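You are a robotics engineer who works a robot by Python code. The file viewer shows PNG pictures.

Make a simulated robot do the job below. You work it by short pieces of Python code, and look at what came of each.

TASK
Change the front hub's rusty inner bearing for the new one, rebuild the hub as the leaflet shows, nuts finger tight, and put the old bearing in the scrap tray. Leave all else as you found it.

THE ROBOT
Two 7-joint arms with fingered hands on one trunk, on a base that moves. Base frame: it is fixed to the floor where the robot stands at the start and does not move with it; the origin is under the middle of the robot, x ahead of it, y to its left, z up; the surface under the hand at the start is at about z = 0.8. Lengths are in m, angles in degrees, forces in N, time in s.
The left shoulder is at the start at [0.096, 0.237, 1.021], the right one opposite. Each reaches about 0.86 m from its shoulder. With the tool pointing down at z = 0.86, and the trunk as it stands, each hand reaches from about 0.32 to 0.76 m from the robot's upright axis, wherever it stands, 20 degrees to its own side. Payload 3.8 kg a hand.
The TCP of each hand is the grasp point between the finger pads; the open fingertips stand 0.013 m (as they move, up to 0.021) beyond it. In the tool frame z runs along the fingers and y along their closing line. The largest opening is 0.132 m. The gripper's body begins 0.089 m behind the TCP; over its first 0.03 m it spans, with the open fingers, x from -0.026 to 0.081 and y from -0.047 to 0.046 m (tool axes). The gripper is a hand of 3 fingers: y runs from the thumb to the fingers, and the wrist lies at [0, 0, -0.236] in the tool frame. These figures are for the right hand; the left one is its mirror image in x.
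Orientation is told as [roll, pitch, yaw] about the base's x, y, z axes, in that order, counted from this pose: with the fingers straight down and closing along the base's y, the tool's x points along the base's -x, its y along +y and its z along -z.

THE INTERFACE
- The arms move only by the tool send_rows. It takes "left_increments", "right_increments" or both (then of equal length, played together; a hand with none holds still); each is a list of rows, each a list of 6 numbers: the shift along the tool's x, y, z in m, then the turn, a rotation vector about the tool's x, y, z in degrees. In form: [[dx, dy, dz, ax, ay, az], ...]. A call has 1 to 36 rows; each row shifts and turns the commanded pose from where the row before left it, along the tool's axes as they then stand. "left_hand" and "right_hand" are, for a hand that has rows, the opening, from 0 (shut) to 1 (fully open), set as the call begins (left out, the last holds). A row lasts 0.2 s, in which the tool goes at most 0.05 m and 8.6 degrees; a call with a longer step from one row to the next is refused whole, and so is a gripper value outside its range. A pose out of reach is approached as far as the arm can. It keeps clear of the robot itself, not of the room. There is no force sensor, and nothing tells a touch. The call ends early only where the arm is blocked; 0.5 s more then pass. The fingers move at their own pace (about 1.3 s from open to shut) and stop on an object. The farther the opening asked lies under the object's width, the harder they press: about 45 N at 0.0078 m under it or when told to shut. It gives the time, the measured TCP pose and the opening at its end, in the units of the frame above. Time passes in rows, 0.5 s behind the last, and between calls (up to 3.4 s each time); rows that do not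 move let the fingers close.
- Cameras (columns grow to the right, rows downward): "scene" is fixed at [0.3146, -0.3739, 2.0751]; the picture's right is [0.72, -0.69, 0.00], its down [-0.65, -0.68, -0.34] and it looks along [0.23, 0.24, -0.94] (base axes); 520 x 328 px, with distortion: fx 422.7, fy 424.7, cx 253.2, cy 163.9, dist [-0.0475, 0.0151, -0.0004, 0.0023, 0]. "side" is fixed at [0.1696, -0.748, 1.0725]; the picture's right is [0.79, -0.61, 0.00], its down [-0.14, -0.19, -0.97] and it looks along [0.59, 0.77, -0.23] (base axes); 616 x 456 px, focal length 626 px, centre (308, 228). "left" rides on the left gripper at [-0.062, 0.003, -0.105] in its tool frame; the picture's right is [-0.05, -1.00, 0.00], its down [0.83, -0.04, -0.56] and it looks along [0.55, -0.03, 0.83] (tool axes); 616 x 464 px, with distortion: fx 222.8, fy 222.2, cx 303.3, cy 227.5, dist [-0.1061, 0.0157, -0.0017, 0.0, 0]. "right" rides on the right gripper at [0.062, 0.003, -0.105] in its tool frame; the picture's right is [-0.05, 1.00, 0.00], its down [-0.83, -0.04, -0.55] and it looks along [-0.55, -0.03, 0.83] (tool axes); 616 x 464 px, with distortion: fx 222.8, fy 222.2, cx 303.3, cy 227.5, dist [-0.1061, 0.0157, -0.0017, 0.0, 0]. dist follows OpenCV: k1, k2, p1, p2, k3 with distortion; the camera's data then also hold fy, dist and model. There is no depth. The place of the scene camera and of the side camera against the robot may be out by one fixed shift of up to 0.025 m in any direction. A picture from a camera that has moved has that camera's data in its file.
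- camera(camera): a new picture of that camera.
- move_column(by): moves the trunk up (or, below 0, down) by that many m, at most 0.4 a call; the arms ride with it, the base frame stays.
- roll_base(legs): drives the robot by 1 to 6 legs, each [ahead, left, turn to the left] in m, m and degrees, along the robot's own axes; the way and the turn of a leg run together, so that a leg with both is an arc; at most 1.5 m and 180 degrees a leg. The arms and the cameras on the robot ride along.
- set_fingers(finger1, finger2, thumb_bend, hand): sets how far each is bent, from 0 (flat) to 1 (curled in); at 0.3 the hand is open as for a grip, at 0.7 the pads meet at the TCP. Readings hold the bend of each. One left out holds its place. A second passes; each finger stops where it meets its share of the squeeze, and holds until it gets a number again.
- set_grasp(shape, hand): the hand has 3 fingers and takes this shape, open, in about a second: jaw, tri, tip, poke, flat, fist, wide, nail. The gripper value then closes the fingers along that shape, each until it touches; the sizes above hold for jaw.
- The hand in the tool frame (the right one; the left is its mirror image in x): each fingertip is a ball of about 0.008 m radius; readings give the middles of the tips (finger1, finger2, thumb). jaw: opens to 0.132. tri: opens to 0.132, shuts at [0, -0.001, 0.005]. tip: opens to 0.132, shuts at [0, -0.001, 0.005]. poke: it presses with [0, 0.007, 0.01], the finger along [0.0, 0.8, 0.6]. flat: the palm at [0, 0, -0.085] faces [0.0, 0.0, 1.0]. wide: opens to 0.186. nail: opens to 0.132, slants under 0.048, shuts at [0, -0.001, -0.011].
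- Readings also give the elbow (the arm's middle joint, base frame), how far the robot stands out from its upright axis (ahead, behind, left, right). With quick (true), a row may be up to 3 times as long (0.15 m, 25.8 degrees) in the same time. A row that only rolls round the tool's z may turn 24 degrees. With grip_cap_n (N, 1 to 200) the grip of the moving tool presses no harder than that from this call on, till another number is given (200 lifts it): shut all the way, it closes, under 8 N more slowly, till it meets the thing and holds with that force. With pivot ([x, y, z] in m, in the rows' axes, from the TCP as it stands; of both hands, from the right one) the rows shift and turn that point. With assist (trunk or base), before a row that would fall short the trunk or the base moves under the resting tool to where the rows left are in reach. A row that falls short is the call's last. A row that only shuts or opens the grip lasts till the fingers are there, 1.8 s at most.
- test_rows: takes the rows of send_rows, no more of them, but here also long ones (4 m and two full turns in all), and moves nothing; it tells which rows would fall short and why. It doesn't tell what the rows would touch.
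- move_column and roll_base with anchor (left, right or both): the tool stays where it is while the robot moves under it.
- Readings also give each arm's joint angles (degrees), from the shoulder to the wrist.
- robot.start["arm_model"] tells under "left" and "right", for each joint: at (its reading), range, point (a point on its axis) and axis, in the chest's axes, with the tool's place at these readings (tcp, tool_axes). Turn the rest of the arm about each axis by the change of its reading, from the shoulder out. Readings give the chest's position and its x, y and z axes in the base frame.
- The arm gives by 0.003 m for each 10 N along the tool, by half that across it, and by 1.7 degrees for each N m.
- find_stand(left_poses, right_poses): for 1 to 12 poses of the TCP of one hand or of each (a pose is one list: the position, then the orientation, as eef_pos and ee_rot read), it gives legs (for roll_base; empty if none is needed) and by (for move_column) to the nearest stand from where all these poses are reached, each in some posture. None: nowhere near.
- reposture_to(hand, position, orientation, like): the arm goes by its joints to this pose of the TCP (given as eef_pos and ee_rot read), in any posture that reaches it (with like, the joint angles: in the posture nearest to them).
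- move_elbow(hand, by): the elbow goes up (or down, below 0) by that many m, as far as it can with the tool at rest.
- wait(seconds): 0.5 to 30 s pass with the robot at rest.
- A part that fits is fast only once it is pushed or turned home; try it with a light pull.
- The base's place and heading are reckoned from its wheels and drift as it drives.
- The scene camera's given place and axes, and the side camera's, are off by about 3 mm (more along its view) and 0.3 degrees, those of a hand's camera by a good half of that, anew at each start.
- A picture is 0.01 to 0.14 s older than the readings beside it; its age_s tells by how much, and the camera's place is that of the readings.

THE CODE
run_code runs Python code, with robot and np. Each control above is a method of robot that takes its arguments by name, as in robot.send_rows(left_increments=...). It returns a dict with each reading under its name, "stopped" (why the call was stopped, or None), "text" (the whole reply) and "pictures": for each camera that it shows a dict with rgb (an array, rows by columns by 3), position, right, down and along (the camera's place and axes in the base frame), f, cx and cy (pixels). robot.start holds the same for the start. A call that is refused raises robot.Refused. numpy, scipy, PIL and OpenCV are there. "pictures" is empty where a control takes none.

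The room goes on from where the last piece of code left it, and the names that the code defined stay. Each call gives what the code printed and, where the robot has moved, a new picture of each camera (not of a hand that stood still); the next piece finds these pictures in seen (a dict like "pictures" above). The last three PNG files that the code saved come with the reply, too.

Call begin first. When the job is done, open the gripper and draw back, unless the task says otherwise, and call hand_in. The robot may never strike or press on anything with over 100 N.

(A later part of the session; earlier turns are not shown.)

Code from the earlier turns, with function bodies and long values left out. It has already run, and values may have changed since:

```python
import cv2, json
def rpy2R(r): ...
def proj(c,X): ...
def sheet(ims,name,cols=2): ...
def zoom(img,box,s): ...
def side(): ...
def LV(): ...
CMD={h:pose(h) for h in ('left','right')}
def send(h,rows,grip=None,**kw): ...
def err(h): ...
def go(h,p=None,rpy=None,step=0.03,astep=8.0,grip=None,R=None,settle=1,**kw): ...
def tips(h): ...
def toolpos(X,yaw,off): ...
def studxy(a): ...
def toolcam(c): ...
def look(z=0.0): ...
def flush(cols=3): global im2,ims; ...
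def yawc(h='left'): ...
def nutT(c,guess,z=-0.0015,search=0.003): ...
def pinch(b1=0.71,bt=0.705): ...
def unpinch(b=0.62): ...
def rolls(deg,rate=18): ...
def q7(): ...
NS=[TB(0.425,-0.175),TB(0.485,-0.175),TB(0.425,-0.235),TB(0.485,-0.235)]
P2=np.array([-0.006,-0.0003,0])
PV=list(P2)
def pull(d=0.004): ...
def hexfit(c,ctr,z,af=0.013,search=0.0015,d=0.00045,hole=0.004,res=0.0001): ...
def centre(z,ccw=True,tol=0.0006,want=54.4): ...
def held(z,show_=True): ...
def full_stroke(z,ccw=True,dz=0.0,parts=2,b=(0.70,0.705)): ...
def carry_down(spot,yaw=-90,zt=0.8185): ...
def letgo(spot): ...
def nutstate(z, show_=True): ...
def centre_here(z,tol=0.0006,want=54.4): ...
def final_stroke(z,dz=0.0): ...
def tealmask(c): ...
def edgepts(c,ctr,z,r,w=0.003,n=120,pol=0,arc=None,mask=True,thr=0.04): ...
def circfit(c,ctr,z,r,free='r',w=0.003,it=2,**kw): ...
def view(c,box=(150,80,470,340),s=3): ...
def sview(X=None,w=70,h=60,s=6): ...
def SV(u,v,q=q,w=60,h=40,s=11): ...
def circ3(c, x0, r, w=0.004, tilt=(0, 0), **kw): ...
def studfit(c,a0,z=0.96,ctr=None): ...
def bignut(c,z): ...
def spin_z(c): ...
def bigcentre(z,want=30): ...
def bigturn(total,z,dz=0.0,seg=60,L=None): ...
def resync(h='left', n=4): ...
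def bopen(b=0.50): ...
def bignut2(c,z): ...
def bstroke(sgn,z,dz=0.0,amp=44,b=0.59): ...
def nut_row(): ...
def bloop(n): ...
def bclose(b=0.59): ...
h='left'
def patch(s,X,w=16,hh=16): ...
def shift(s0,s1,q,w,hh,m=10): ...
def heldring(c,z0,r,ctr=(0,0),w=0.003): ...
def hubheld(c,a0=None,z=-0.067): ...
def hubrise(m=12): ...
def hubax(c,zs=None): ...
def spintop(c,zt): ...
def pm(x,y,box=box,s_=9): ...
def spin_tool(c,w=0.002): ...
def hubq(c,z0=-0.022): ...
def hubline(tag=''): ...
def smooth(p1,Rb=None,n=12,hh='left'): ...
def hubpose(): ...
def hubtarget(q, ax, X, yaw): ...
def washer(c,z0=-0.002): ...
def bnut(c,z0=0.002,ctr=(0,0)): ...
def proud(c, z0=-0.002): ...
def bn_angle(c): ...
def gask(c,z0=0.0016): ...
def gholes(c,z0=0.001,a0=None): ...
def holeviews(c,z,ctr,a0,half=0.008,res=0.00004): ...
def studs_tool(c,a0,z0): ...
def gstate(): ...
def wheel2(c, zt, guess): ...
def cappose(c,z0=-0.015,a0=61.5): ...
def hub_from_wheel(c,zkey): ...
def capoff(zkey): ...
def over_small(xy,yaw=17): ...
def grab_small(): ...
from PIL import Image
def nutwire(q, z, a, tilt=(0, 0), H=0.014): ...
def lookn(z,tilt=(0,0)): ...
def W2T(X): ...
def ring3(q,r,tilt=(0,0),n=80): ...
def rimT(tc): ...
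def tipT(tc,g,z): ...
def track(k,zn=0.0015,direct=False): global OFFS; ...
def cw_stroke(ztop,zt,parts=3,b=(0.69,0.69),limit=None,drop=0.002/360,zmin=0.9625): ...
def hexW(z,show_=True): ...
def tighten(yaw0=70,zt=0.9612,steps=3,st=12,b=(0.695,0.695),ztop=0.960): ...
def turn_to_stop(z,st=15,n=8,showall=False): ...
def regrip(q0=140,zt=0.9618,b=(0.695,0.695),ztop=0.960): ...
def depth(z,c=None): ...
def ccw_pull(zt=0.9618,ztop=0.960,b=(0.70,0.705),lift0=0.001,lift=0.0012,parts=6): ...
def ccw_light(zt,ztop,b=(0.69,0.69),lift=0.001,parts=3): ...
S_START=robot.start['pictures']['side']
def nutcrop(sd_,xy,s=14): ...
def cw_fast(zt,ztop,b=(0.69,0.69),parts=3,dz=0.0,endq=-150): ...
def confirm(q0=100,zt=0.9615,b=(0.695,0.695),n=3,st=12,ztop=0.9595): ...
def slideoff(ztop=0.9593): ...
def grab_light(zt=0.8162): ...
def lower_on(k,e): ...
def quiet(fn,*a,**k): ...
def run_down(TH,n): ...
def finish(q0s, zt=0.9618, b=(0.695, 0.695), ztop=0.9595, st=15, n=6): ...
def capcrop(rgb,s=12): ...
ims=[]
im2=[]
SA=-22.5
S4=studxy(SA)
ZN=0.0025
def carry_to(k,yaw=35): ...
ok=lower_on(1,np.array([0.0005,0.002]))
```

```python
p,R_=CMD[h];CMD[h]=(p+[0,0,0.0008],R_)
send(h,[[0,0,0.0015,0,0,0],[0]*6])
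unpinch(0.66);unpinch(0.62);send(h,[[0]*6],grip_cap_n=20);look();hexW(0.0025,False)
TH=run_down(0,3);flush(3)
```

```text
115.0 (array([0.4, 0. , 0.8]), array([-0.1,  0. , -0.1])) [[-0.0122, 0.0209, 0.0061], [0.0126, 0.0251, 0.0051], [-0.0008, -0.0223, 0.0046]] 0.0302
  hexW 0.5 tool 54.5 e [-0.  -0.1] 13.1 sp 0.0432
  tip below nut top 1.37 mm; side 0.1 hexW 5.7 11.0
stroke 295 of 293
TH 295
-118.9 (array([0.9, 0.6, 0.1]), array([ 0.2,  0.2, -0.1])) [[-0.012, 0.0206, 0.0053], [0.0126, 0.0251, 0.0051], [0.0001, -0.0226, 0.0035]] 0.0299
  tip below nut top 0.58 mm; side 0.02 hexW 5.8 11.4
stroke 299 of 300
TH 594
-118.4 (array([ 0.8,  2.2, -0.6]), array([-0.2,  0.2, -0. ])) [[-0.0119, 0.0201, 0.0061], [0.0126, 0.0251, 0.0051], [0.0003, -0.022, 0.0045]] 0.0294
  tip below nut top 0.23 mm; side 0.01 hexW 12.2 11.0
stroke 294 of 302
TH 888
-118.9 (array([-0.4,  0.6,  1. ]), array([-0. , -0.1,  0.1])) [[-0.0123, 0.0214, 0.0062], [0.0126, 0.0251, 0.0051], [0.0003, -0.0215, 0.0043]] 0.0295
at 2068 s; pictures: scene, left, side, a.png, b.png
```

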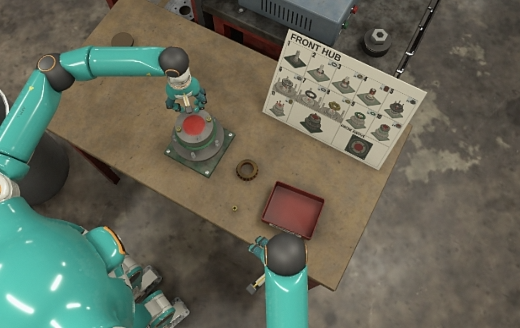

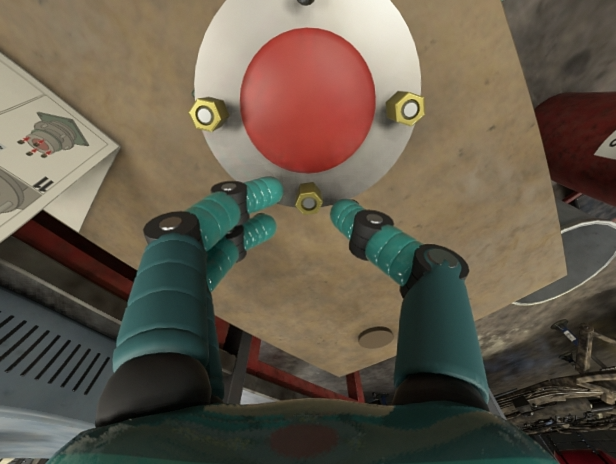

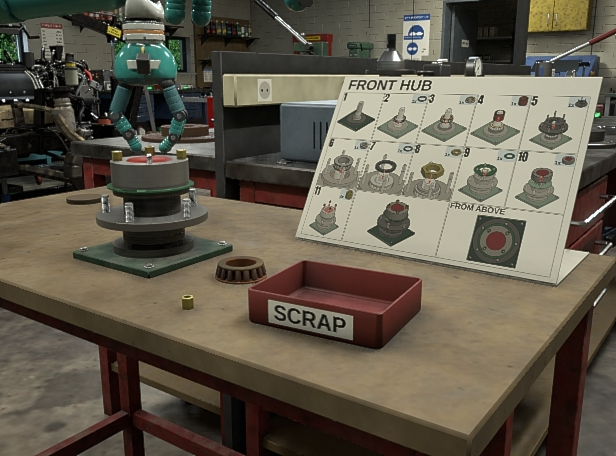

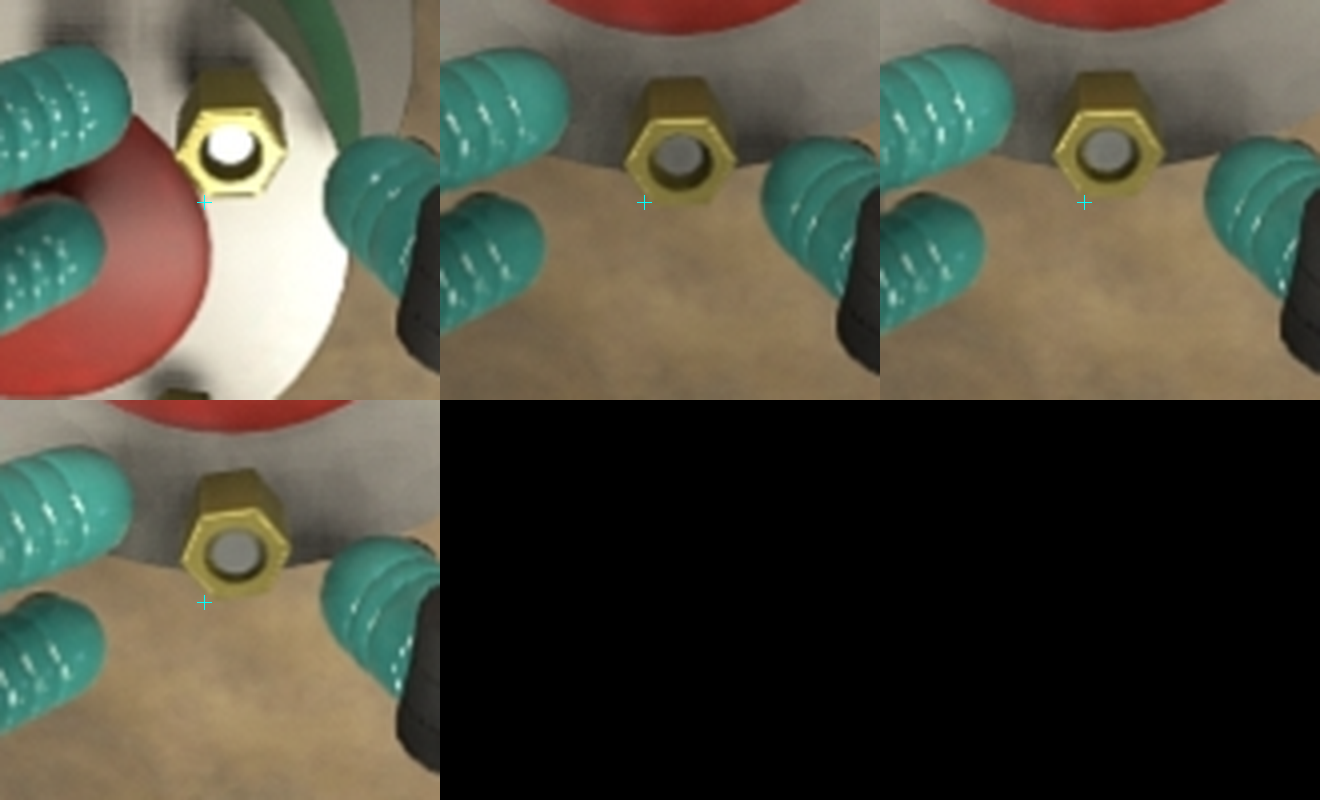

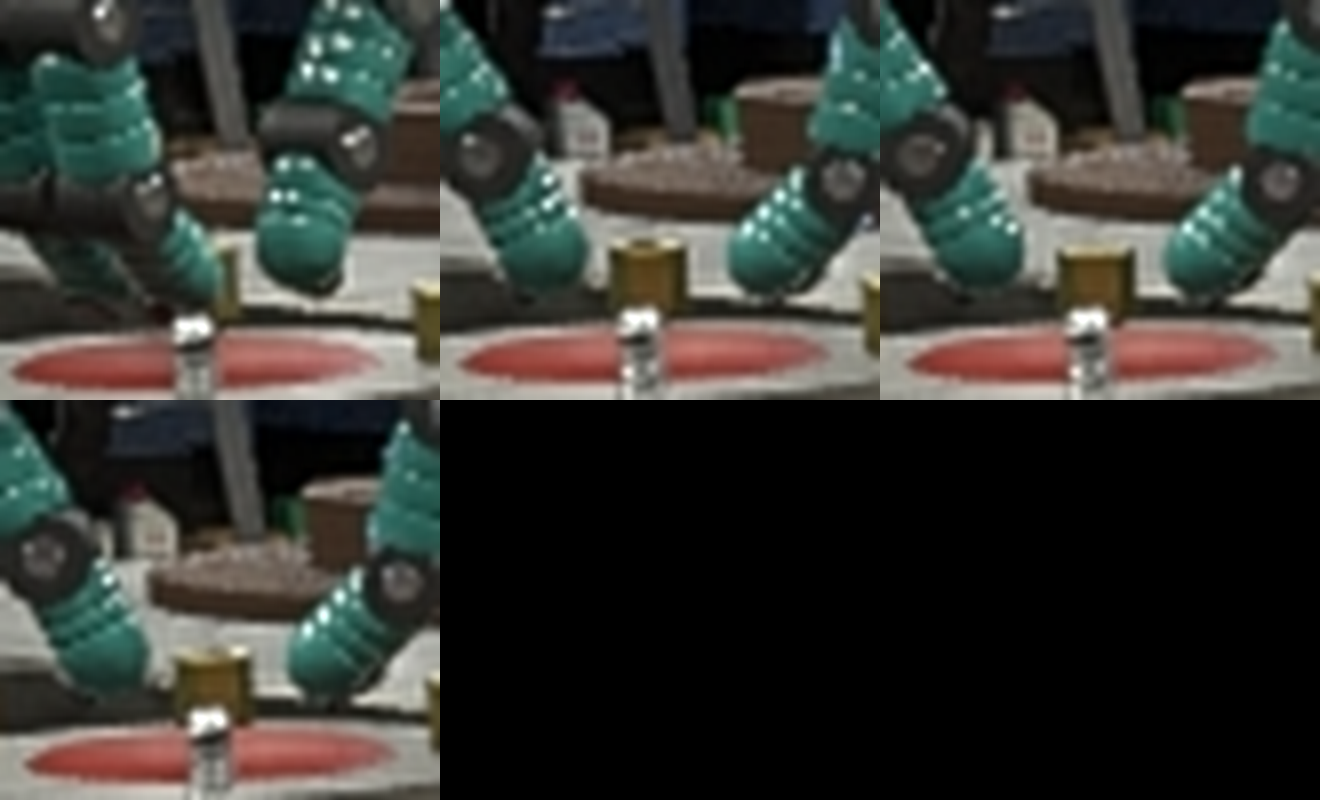

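```python
t_=quiet(cw_fast,0.9618,0.9600,parts=10,endq=-162,b=(0.693,0.693));TH+=t_;print(TH)
t_=finish([135,-105],zt=0.9613,n=4);TH+=t_;print(TH)
ims=ims[-5:];im2=im2[-5:];look();flush(3)
```

```text
tip below nut top -0.14 mm; side -0.21 hexW 10.1 10.4
stroke 302 of 306
1190.5999999999974
q0 135 moved 53 lag 7 hexW after 5.3 total 53
q0 -105 moved 47 lag -2 hexW after 9.5 total 100
q0 135 moved 47 lag 13 hexW after 9.3 total 147
q0 -105 moved 55 lag 5 hexW after 26.4 total 202
q0 135 moved 55 lag 5 hexW after 28.0 total 257
q0 -105 moved 29 lag 1 hexW after 3.0 total 287
q0 135 moved 53 lag 7 hexW after 2.1 total 340
q0 -105 moved 0 lag 30 hexW after 20.7 total 340
1530.0999999999976
-81.4 (array([0.4, 0.9, 0.6]), array([-0. ,  0.2,  0.4])) [[-0.0118, 0.0207, 0.0049], [0.0115, 0.0248, 0.0049], [0.0001, -0.0237, 0.0043]] 0.0296
at 2219 s; pictures: scene, left, side, a.png, b.png
```

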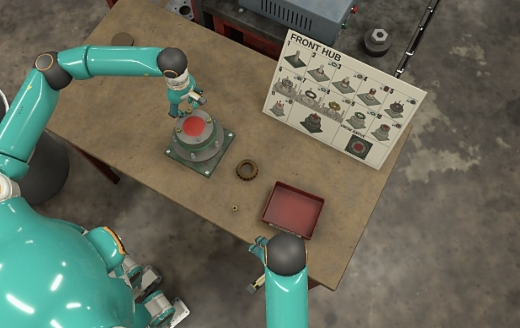

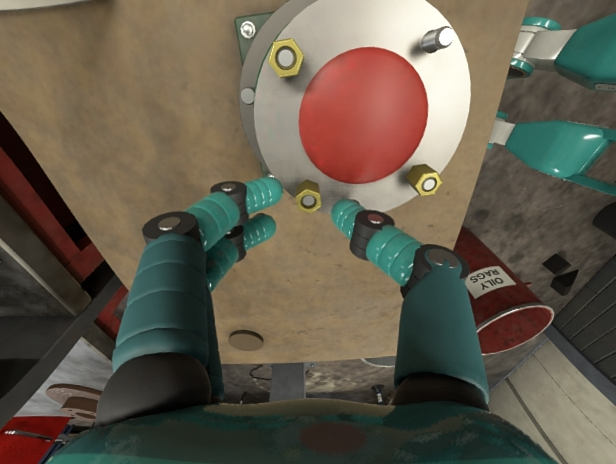

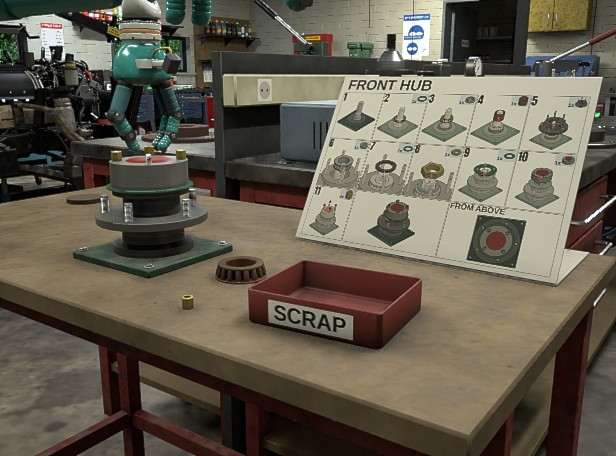

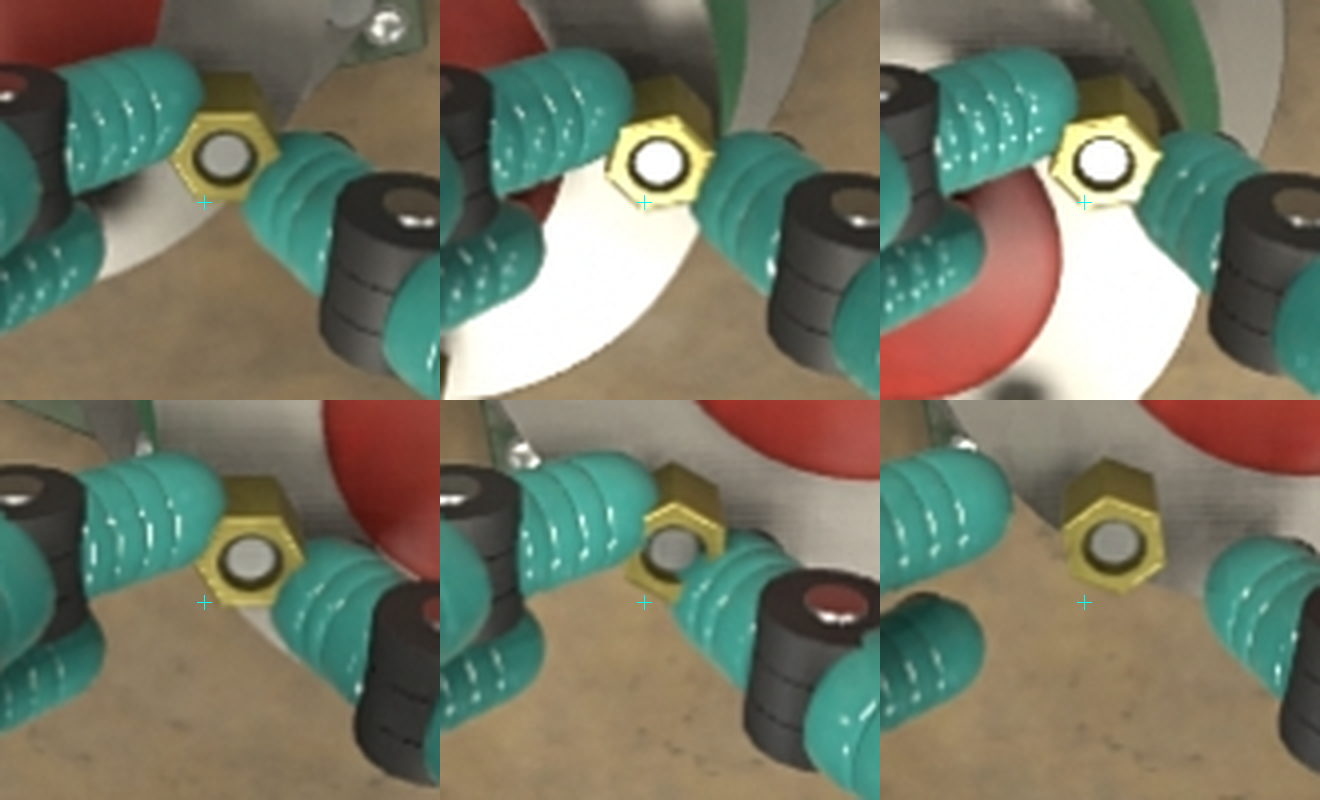

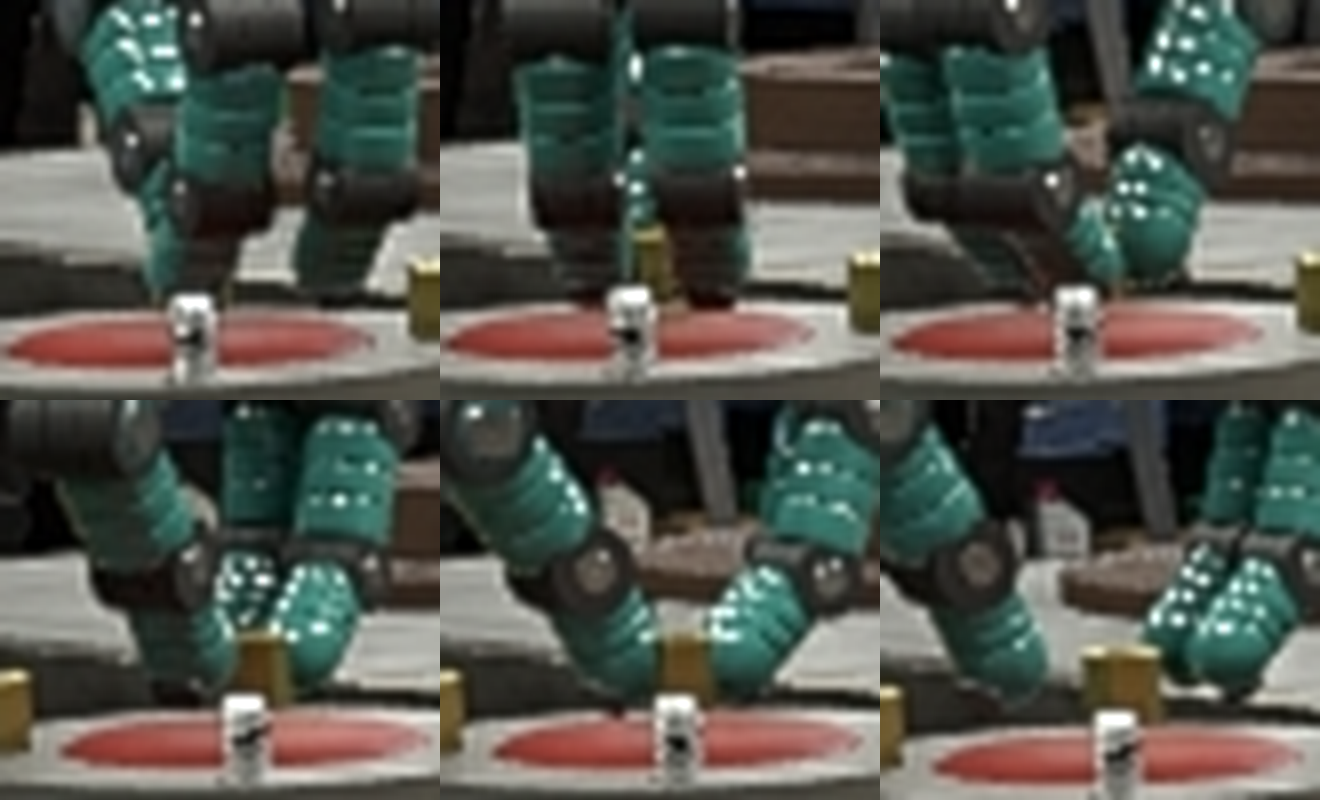

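```python
p_keep=CMD[h][0].copy();go(h,[p_keep[0],p_keep[1],1.02],step=0.015,settle=2)
frames=[side()['rgb'].astype(np.float32) for _ in range(3)];cur=np.mean(frames,0)
sheet([capcrop(S_START['rgb']),capcrop(cur)],'a.png',1)
def yel(im): 
    im=im.astype(np.float32);return (im[...,0]+im[...,1])/2-im[...,2]
np.set_printoptions(linewidth=200,suppress=True)
for nm,x0,x1,X0,X1 in (('left',113,120,114,121),('far',148,154,147,153),('right',178,184,179,185)):
    print(nm)
    print(' start',S_START['rgb'][143:165,x0:x1].astype(float).mean((1,2)).round().astype(int))
    print(' now  ',cur[143:165,X0:X1].mean((1,2)).round().astype(int))
```

```text
left
 start [152 143 158  93  72  35  31 107 226  87  56  62  64  64  65  60  50  55 143 166 164  89]
 now   [154 144 160 104  77  41  29  74 228 134  66  67  70  70  70  63  54  54 101 152 152 107]
far
 start [168 167 159 168 226  88  67  73  73  67  84 152  85 105 113 114 109  95  80  82 120 157]
 now   [161 160 166 166  77  63  68  70  71  67  77 179 189 158 136 108  92 106 107 125 147 158]
right
 start [ 89 164 171 171 180 169 195 228  84  63  70  71  71  69  60  56  60 170 155  98  74  77]
 now   [ 90 162 169 170 175 166 199 203  78  65  71  72  73  70  61  59  79 153 133  88  75  77]
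at 2220 s; pictures: scene, left, side, a.png
```

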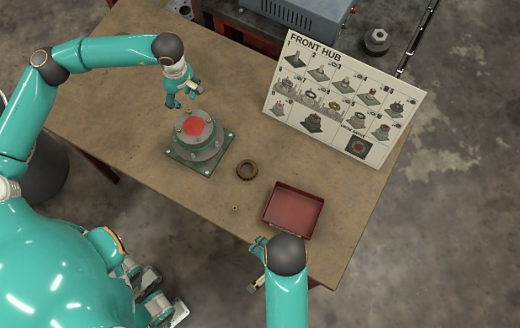

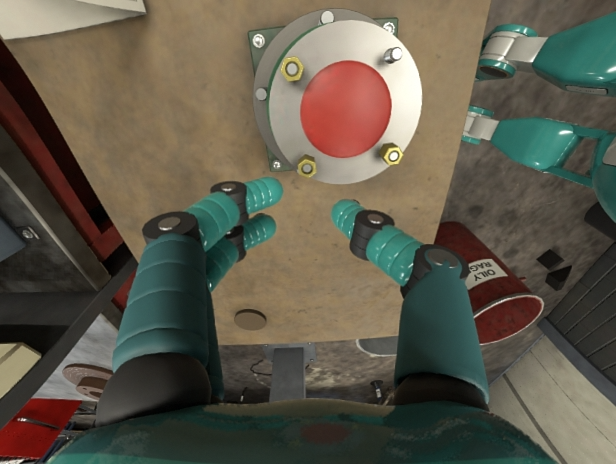

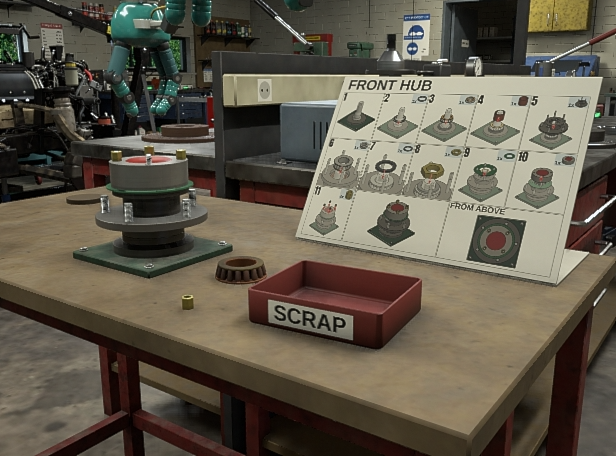

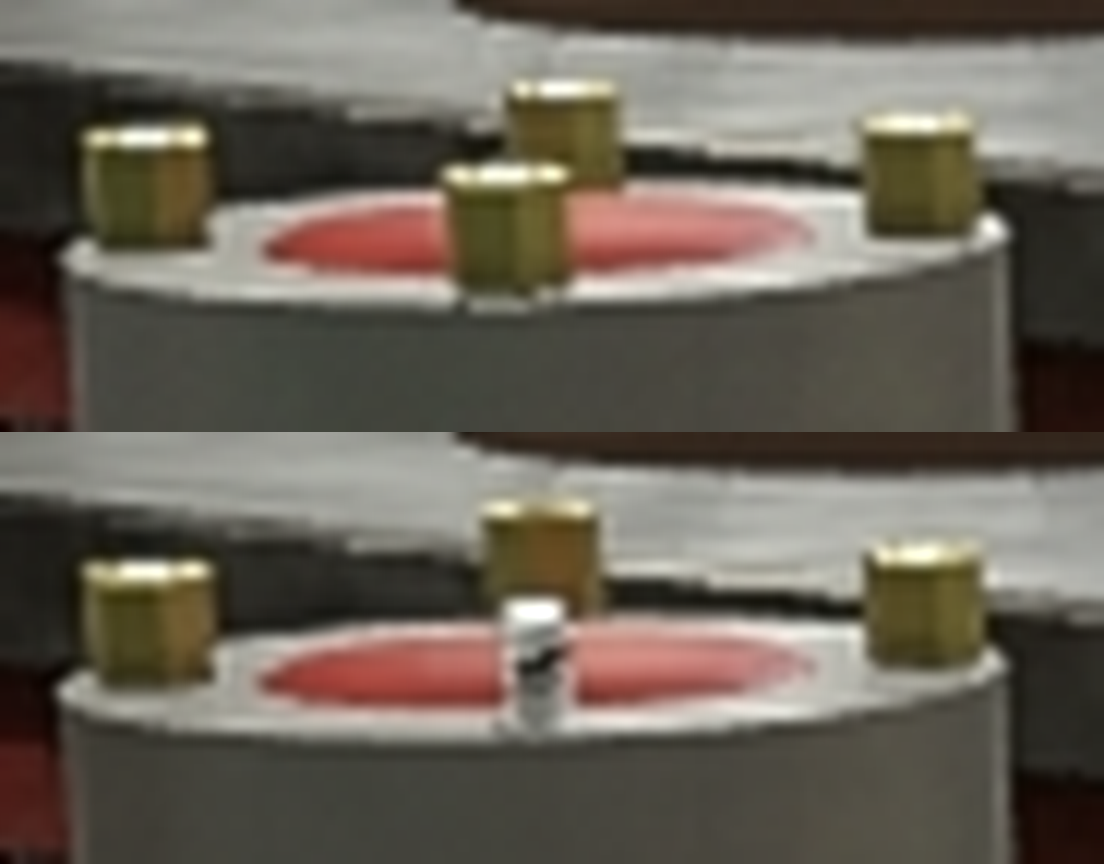

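```python
def sideavg(n=3): return np.mean([side()['rgb'].astype(np.float32) for _ in range(n)],0)
def farcrop(rgb,s=14): return zoom(rgb,(136,141,164,169),s)
go(h,[p_keep[0],p_keep[1],0.975],step=0.015,settle=0);go(h,p_keep,step=0.005,settle=1)
send(h,rolls(-160-q7())+[[0]*6],pivot=PV);depth(0.0045,look())
crops=[farcrop(S_START['rgb']),farcrop(sideavg())]
for k in range(2):
    t_=cw_fast(0.9618,0.9605,parts=8,endq=-160,b=(0.693,0.693)) if k==0 else quiet(cw_fast,0.9616,0.9600,parts=10,endq=-160,b=(0.693,0.693))
    if t_ is None: break
    TH+=t_;print(TH)
    if q7()>-150: send(h,[[0,0,-0.001,0,0,0]]+rolls(-160-q7())+[[0]*6],pivot=PV)
    look();crops.append(farcrop(sideavg()))
    if t_<200: break
sheet(crops,'c.png',4);flush(3)
```

```text
-118.4 (array([1.3, 0.7, 0.2]), array([-0. ,  0.1,  0.1])) [[-0.0118, 0.0207, 0.0049], [0.0115, 0.0248, 0.0049], [0.0001, -0.0237, 0.0043]] 0.0296
  tip below nut top 0.59 mm; side 0.14 hexW 19.1 9.9
  centre [-0.2  1. ] 41.3 11.9 13
  centre [-0.7  0.5] 54.3 10.8 0
  centre [ 0.3 -0.2] 54.2 10.8 0
  hexW 21.2 tool 54.2 e [ 0.3 -0.2] 10.8 sp 0.045
  held [ 1.2 -1.8] 54.5 10.3 spacing 0.0241 True
  hexW 54.8 tool 41.5 e [ 0.9 -1. ] 9.9 sp 0.0214
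  hexW 20.8 tool 36.4 e [-0.  -0.2] 11.0 sp 0.0178
  hexW 38.7 tool 39.4 e [-0.3 -0.1] 10.6 sp 0.0204
  hexW 49.8 tool 49.2 e [-0.5  0.7] 13.2 sp 0.0214
  hexW 33.8 tool 26.0 e [-1.9  0.3] 13.2 sp 0.0231
  slipping
  hexW 0.6 tool 59.2 e [0.  1.2] 11.9 sp 0.0427
  tip below nut top 0.99 mm; side -0.03 hexW 0.5 11.9
stroke 141 of 313
1670.6624999999979
-120.1 (array([-0.3, -0.2,  1.1]), array([0. , 0.2, 0.1])) [[-0.0123, 0.0204, 0.0058], [0.0115, 0.0248, 0.0049], [0.0002, -0.0223, 0.0038]] 0.0296
at 2244 s; pictures: scene, left, side, c.png, a.png, b.png
```

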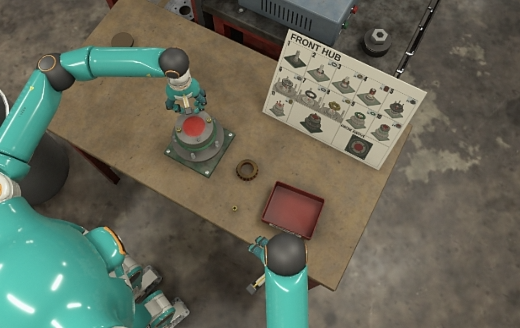

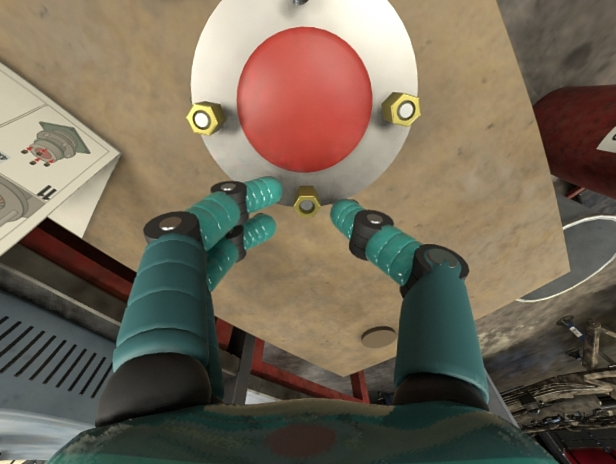

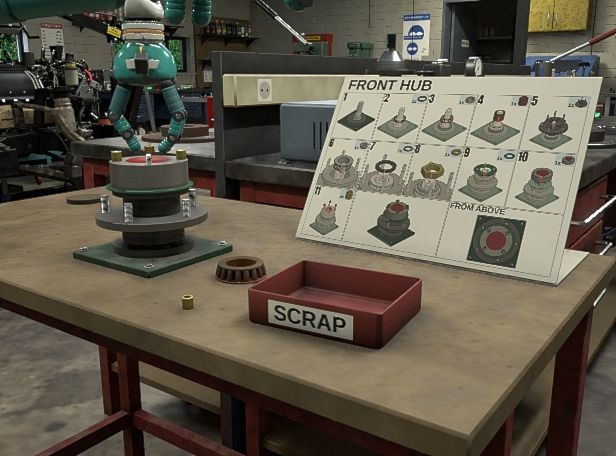

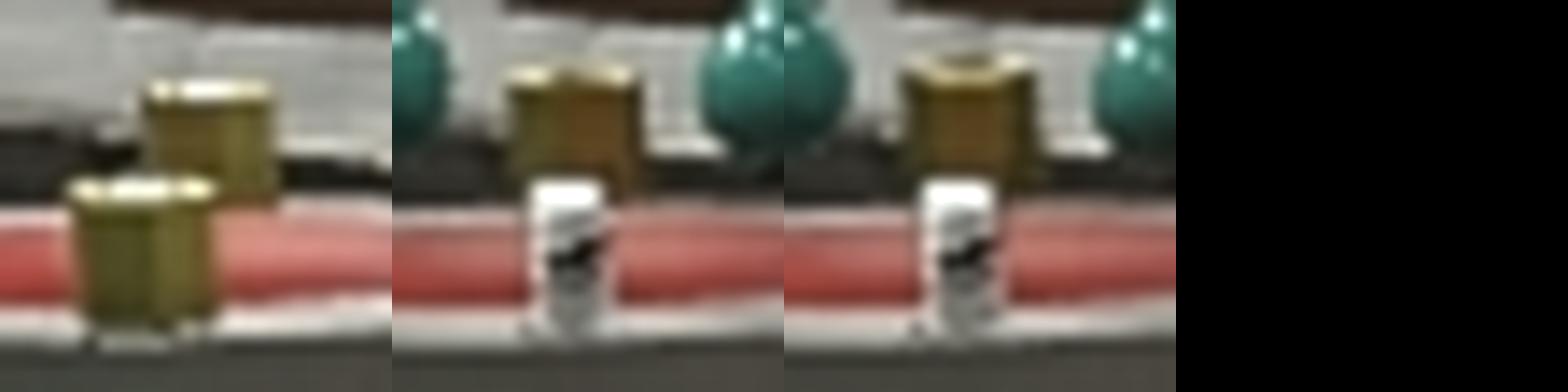

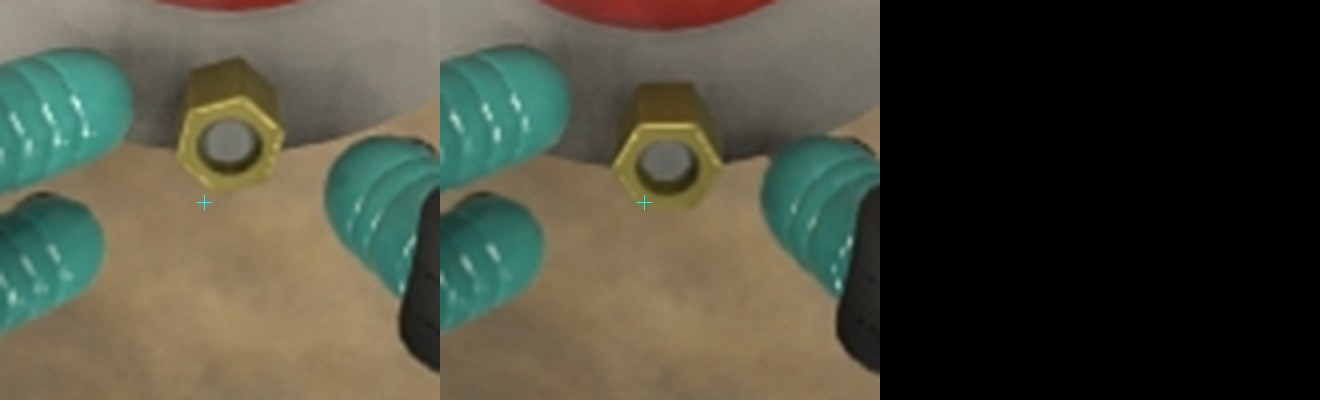

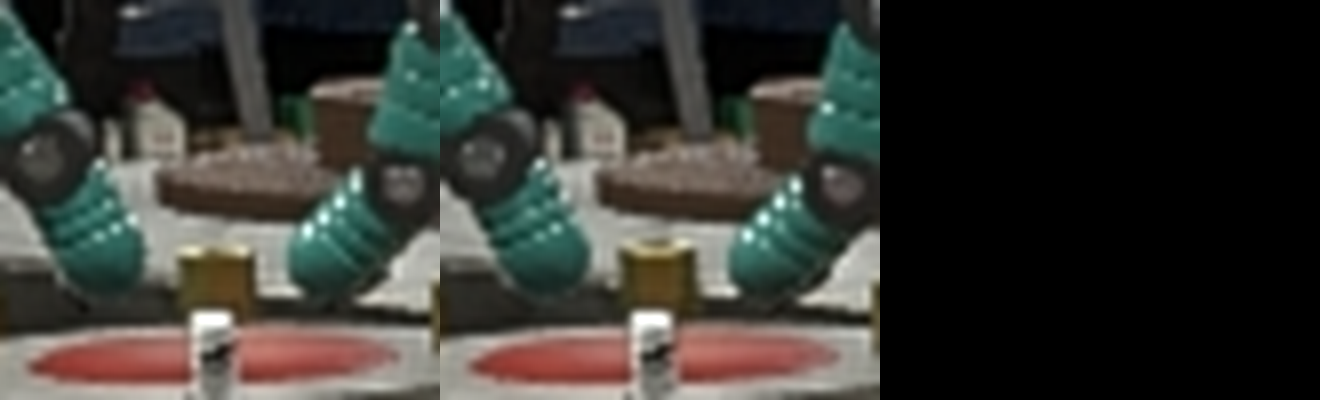

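```python
def prof(z,c=None,show_=False):
    c=LV() if c is None else c;tc=toolcam(c);q,a,s_=nutT(c,P2,z,0.005)
    xs=np.arange(-0.008,0.00801,0.0002);ys=np.linspace(-0.0008,0.0008,5)
    X=np.array([[q[0]+x,q[1]+y,z] for x in xs for y in ys]);uv=proj(tc,X).reshape(len(xs),5,2).astype(np.float32)
    im=cv2.remap(c['rgb'].astype(np.float32),uv[...,0],uv[...,1],cv2.INTER_CUBIC).mean(1)
    return xs,im,q,a,s_
import matplotlib
```

```text
Traceback (most recent call last):
  File "code213", line 8, in <module>
    import matplotlib
ModuleNotFoundError: No module named 'matplotlib'
at 2244 s; pictures: none, as the robot has not moved
```

```python
c=LV();xs,im,q,a,s_=prof(0.0028,c)
print(np.c_[xs*1000,im].round(1)[::2])
Image.fromarray(zoom(c['rgb'],(180,85,430,225),6)).save('a.png')
```

```text
[[ -8.   96.7  75.   36.2]
 [ -7.6  95.4  73.3  31.8]
 [ -7.2  96.3  74.8  27.7]
 [ -6.8 107.9  87.4  32.1]
 [ -6.4 163.3 144.7  79.4]
 [ -6.  206.  189.3 117.7]
 [ -5.6 165.5 149.9  77.2]
 [ -5.2 143.5 129.4  59.8]
 [ -4.8 143.8 131.4  69.6]
 [ -4.4 143.2 132.8  79.8]
 [ -4.  133.2 125.8  86.5]
 [ -3.6 123.1 118.8  93.3]
 [ -3.2 122.2 120.3 103.4]
 [ -2.8 119.  118.4 107.9]
 [ -2.4 115.6 115.3 107.4]
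 [ -2.  113.4 113.2 105.8]
 [ -1.6 112.7 112.6 105.5]
 [ -1.2 112.6 112.4 105.1]
 [ -0.8 111.6 111.  103.8]
 [ -0.4 111.1 111.  103.7]
 [ -0.  111.5 111.7 104.2]
 [  0.4 111.9 111.6 104.1]
 [  0.8 113.3 112.4 104.1]
 [  1.2 114.6 113.  102.2]
 [  1.6 117.9 115.5 101.6]
 [  2.  100.3  96.4  77.8]
 [  2.4  74.   68.6  45.2]
 [  2.8  65.5  58.7  31.3]
 [  3.2  63.6  55.5  23.7]
 [  3.6  66.9  58.1  22.9]
 [  4.   74.4  64.8  24.6]
 [  4.4  95.   84.7  37.9]
 [  4.8 121.2 110.3  58. ]
 [  5.2 138.8 127.2  69.3]
 [  5.6 143.4 130.9  70.8]
 [  6.  146.4 133.1  73.8]
 [  6.4 146.  131.3  77.1]
 [  6.8 143.9 127.7  79.7]
 [  7.2 144.7 126.4  85.2]
 [  7.6 146.3 126.   90.4]
 [  8.  146.8 125.6  92.5]]
at 2244 s; pictures: a.png
```

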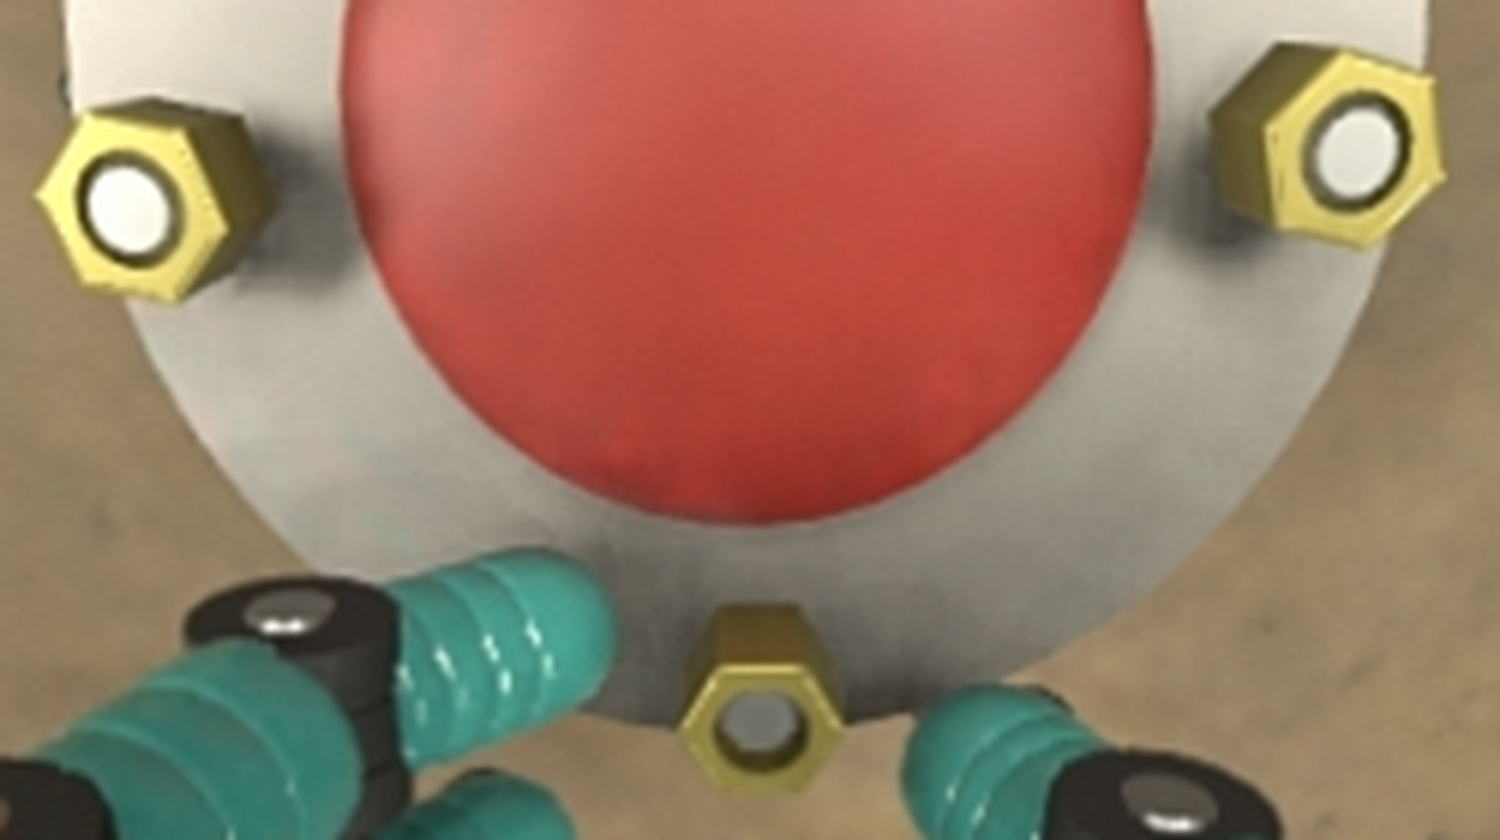

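```python
def band(z,c=None):
    xs,im,q,a,s_=prof(z,c);g=im[:,:2].mean(1);xs=xs*1000
    sel=(xs>2.0)&(xs<4.3);i=np.where(sel)[0][g[sel].argmin()];lo=g[i]
    tip=np.median(g[(xs>-1)&(xs<0.8)]);top=np.median(g[(xs>5.0)&(xs<6.0)])
    j=i
    while j>0 and g[j]<(lo+tip)/2: j-=1
    xl=np.interp((lo+tip)/2,[g[j+1],g[j]],[xs[j+1],xs[j]])
    j=i
    while j<len(g)-1 and g[j]<(lo+top)/2: j+=1
    xr=np.interp((lo+top)/2,[g[j-1],g[j]],[xs[j-1],xs[j]])
    t=tips(h)
    print(f'  yaw {yawc():6.1f} z {CMD[h][0][2]:.4f} band {xr-xl:.2f} ({xl:.2f},{xr:.2f}) hexW {(180+yawc()-a)%60:.1f} tool {a} e {((q-P2[:2])*1000).round(1)} sc {s_} f1 {(t[0,1:]*1000).round(1)} th {(t[2,1:]*1000).round(1)} err {err(h)[0]}')
    return xr-xl,(180+yawc()-a)%60
def zcheck():
    qr,t,n=rimT(toolcam(LV()));print('  rim z',round(qr[2]+0.946,4),'cmd',CMD[h][0][2].round(4),t,n);return qr[2]+0.946-CMD[h][0][2]
zcheck();band(0.002)
send(h,[[0,0,-0.001,0,0,0]]+rolls(140-q7())+[[0]*6],pivot=PV);centre(CMD[h][0][2]-0.9615,False);zcheck();band(0.003)
send(h,[[0,0,CMD[h][0][2]-0.9632,0,0,0],[0]*6],pivot=PV);centre_here(0.0017);zcheck();band(0.0017)
pinch(0.675,0.675);band(0.0017);pinch(0.688,0.688);band(0.0017)
D_=-160-q7()
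for k in range(8):
    send(h,rolls(D_/8)+[[0]*6],pivot=PV);band(0.002)
unpinch(0.67);band(0.002);unpinch(0.62);band(0.002);zcheck()
```

```text
rim z 0.9649 cmd 0.9643 [ 2.4 -0.8] 87
  yaw -120.1 z 0.9643 band 2.33 (2.13,4.46) hexW 3.6 tool 56.3 e [1.5 0.4] sc 10.8 f1 [20.4  5.8] th [-22.3   3.8] err [-0.3 -0.2  1.1]
  centre [ 1.2 -0.7] 58.2 11.4 -4
  rim z 0.9667 cmd 0.9653 [-0.2 -0.5] 113
  yaw  178.2 z 0.9653 band 2.32 (2.09,4.42) hexW 4.5 tool 53.7 e [-0.9  0.6] sc 12.0 f1 [20.4  5.8] th [-22.3   3.8] err [0.2 1.4 0.8]
  centre [-0.3  0.8] 55.2 11.6 -1
  rim z 0.9639 cmd 0.9632 [-0.2 -0.4] 117
  yaw  178.2 z 0.9632 band 2.30 (2.23,4.53) hexW 3.1 tool 55.1 e [ 0.6 -0.3] sc 11.4 f1 [20.4  5.8] th [-22.3   3.8] err [1.2 2.5 0.4]
  yaw  178.2 z 0.9632 band 2.41 (2.16,4.57) hexW 2.9 tool 55.3 e [ 0.4 -0.1] sc 11.6 f1 [13.2  4.9] th [-13.7   3.5] err [1.3 2.7 0.5]
  yaw  178.2 z 0.9632 band 2.41 (2.22,4.63) hexW 4.1 tool 54.1 e [0.7 0.4] sc 11.3 f1 [12.7  5.5] th [-11.8   3.3] err [ 1.4  3.  -0.1]
  yaw  141.2 z 0.9632 band 2.32 (2.37,4.69) hexW 29.9 tool 51.3 e [ 0.2 -0. ] sc 12.7 f1 [12.7  5.5] th [-11.4   3.8] err [0.6 1.6 0.7]
  yaw  104.2 z 0.9632 band 2.02 (2.53,4.55) hexW 52.2 tool 52.0 e [-0.3  0.1] sc 13.6 f1 [12.7  5.5] th [-11.4   3.8] err [0.6 1.9 0.9]
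  yaw   67.2 z 0.9632 band 2.14 (2.36,4.50) hexW 20.7 tool 46.5 e [-0.5  0.1] sc 12.7 f1 [12.7  5.5] th [-11.4   3.8] err [0.  0.3 0.2]
  yaw   30.2 z 0.9632 band 1.76 (2.67,4.43) hexW 37.2 tool 53.0 e [-0.3  0.4] sc 13.5 f1 [12.7  5.5] th [-11.4   3.8] err [-0.9  1.7  0.2]
  yaw   -6.8 z 0.9632 band 1.79 (2.69,4.48) hexW 4.4 tool 48.8 e [-0.3  0.4] sc 12.6 f1 [12.7  5.5] th [-11.4   3.8] err [-0.5  0.7  0.8]
  yaw  -43.8 z 0.9632 band 1.81 (2.58,4.39) hexW 28.6 tool 47.6 e [-0.1  0.7] sc 11.4 f1 [12.7  5.5] th [-11.4   3.8] err [ 0.9  0.8 -0.2]
  yaw  -80.8 z 0.9632 band 1.82 (2.51,4.33) hexW 51.1 tool 48.1 e [0.  0.8] sc 10.5 f1 [12.7  5.5] th [-11.4   3.8] err [-0.2  1.3 -0.1]
  yaw -117.8 z 0.9632 band 1.78 (2.58,4.36) hexW 13.9 tool 48.3 e [-0.2  0.5] sc 9.8 f1 [12.7  5.5] th [-11.4   3.8] err [0.6 2.  0.7]
  yaw -117.8 z 0.9632 band 1.79 (2.59,4.38) hexW 14.3 tool 47.9 e [ 0.4 -0.1] sc 10.8 f1 [12.7  5.5] th [-14.8   4.5] err [1.1 1.1 1.2]
  yaw -117.8 z 0.9632 band 1.79 (2.56,4.35) hexW 14.7 tool 47.5 e [ 0.5 -0.1] sc 10.7 f1 [21.8  6.5] th [-22.7   3.5] err [1.2 0.9 1.3]
  rim z 0.9641 cmd 0.9632 [ 0.9 -1. ] 86
at 2264 s; pictures: scene, side
```

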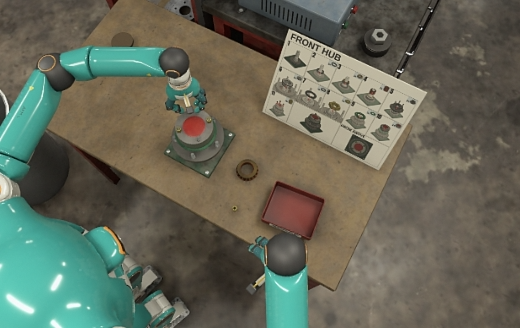

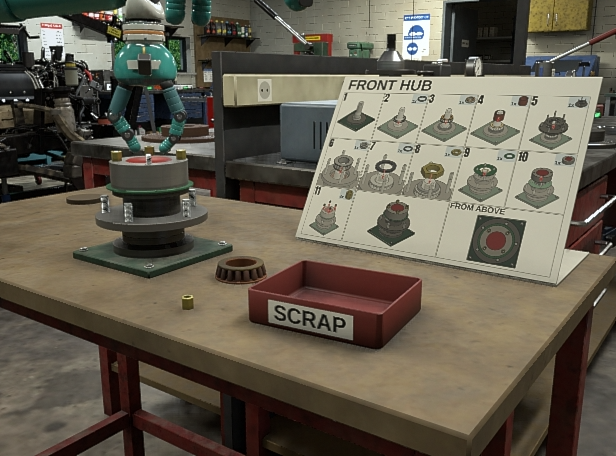

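```python
def mstroke(zt,ztop,b=0.688,st=30,q0=140,qend=-160,verbose=True,lagmax=16):
    p=CMD[h][0];unpinch()
    send(h,[[0,0,min(p[2]-0.9642,0),0,0,0]]+rolls(q0-q7())+[[0]*6],pivot=PV)
    z=CMD[h][0][2]-ztop
    ok=quiet(centre,z,False) if q0==140 else quiet(centre_here,z)
    if not ok: print('lost');return None
    send(h,[[0,0,CMD[h][0][2]-zt,0,0,0],[0]*6],pivot=PV);z=zt-ztop;quiet(centre_here,z);w,a0=band(z)
    pinch(0.675,0.675);pinch(b,b);w,a=band(z);tot=(a0-a+30)%60-30;a0=a;lag=0;stop=False
    while q7()-st>qend-6:
        send(h,rolls(-st)+[[0]*6],pivot=PV);w,a=band(z) if verbose else quiet(band,z)
        l_=(st-(a0-a)+20)%60-20;a0=a;lag+=l_;tot+=st-l_
        if lag>lagmax: stop=True;break
    print('turned',round(tot),'lag',round(lag),'STOP' if stop else '');return tot,stop,z
def letgo(z):
    unpinch(0.675);band(z);unpinch(0.66);unpinch(0.62);return band(z)
r_=mstroke(0.9626,0.9605);letgo(r_[2])
```

```text
yaw  188.7 z 0.9626 band 1.81 (2.58,4.39) hexW 14.1 tool 54.6 e [0.1 0.3] sc 11.2 f1 [21.8  6.5] th [-22.7   3.5] err [2.5 1.3 1.1]
  yaw  188.7 z 0.9626 band 1.83 (2.67,4.50) hexW 15.7 tool 53.0 e [0.3 0.6] sc 10.6 f1 [11.7  4.6] th [-11.8   3.6] err [2.4 1.6 0.8]
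  yaw  158.7 z 0.9626 band 1.75 (2.70,4.45) hexW 40.0 tool 58.7 e [0.5 0.7] sc 12.8 f1 [11.7  4.6] th [-11.8   3.6] err [2.1 1.1 1.8]
  yaw  128.7 z 0.9626 band 1.33 (2.88,4.21) hexW 20.0 tool 48.7 e [0.7 0.1] sc 13.3 f1 [10.8  4.2] th [-13.2   4.3] err [-0.4  0.5  0.5]
  yaw   98.7 z 0.9626 band 1.52 (2.85,4.37) hexW 50.9 tool 47.8 e [0.8 0. ] sc 13.6 f1 [10.8  4.2] th [-13.2   4.3] err [ 0.3  1.2 -0.6]
  yaw   68.7 z 0.9626 band 1.53 (2.81,4.35) hexW 20.7 tool 48.0 e [ 0.1 -0.1] sc 12.9 f1 [10.8  4.2] th [-13.2   4.3] err [ 0.3  0.  -0.7]
  yaw   38.7 z 0.9626 band 1.33 (2.81,4.13) hexW 51.8 tool 46.9 e [0.3 0.1] sc 14.7 f1 [10.8  4.2] th [-13.2   4.3] err [ 1.4 -0.1 -0.5]
  yaw    8.7 z 0.9626 band 1.28 (2.90,4.18) hexW 23.7 tool 45.0 e [0.1 0.2] sc 13.3 f1 [12.9  3.8] th [-13.2   4.3] err [-0.   0.7  0. ]
  yaw  -21.3 z 0.9626 band 1.47 (2.85,4.33) hexW 52.4 tool 46.3 e [-0.1  0.2] sc 13.0 f1 [12.9  3.8] th [-13.2   4.3] err [ 0.4  1.  -0.1]
  yaw  -51.3 z 0.9626 band 1.47 (2.98,4.45) hexW 20.8 tool 47.9 e [-0.1  0.1] sc 11.7 f1 [12.9  3.8] th [-13.2   4.3] err [ 0.4  0.1 -0.2]
  yaw  -81.3 z 0.9626 band 1.31 (2.99,4.30) hexW 49.8 tool 48.9 e [0.1 0.1] sc 10.4 f1 [12.9  3.8] th [-13.2   4.3] err [-0.1  1.  -0.5]
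  yaw -111.3 z 0.9626 band 1.28 (3.03,4.30) hexW 20.1 tool 48.6 e [-0. -0.] sc 10.0 f1 [10.   4.2] th [-13.2   4.3] err [1.7 1.4 0.4]
turned 294 lag 4 
  yaw -111.3 z 0.9626 band 1.35 (2.99,4.34) hexW 20.6 tool 48.1 e [-0.1 -0.3] sc 11.0 f1 [13.2  5. ] th [-14.4   3.9] err [1.8 1.4 0.6]
  yaw -111.3 z 0.9626 band 1.40 (2.98,4.38) hexW 20.9 tool 47.8 e [-0.2 -0.2] sc 10.8 f1 [20.7  4.1] th [-21.7   3.9] err [1.9 1.5 0.6]
at 2284 s; pictures: scene, left, side
```

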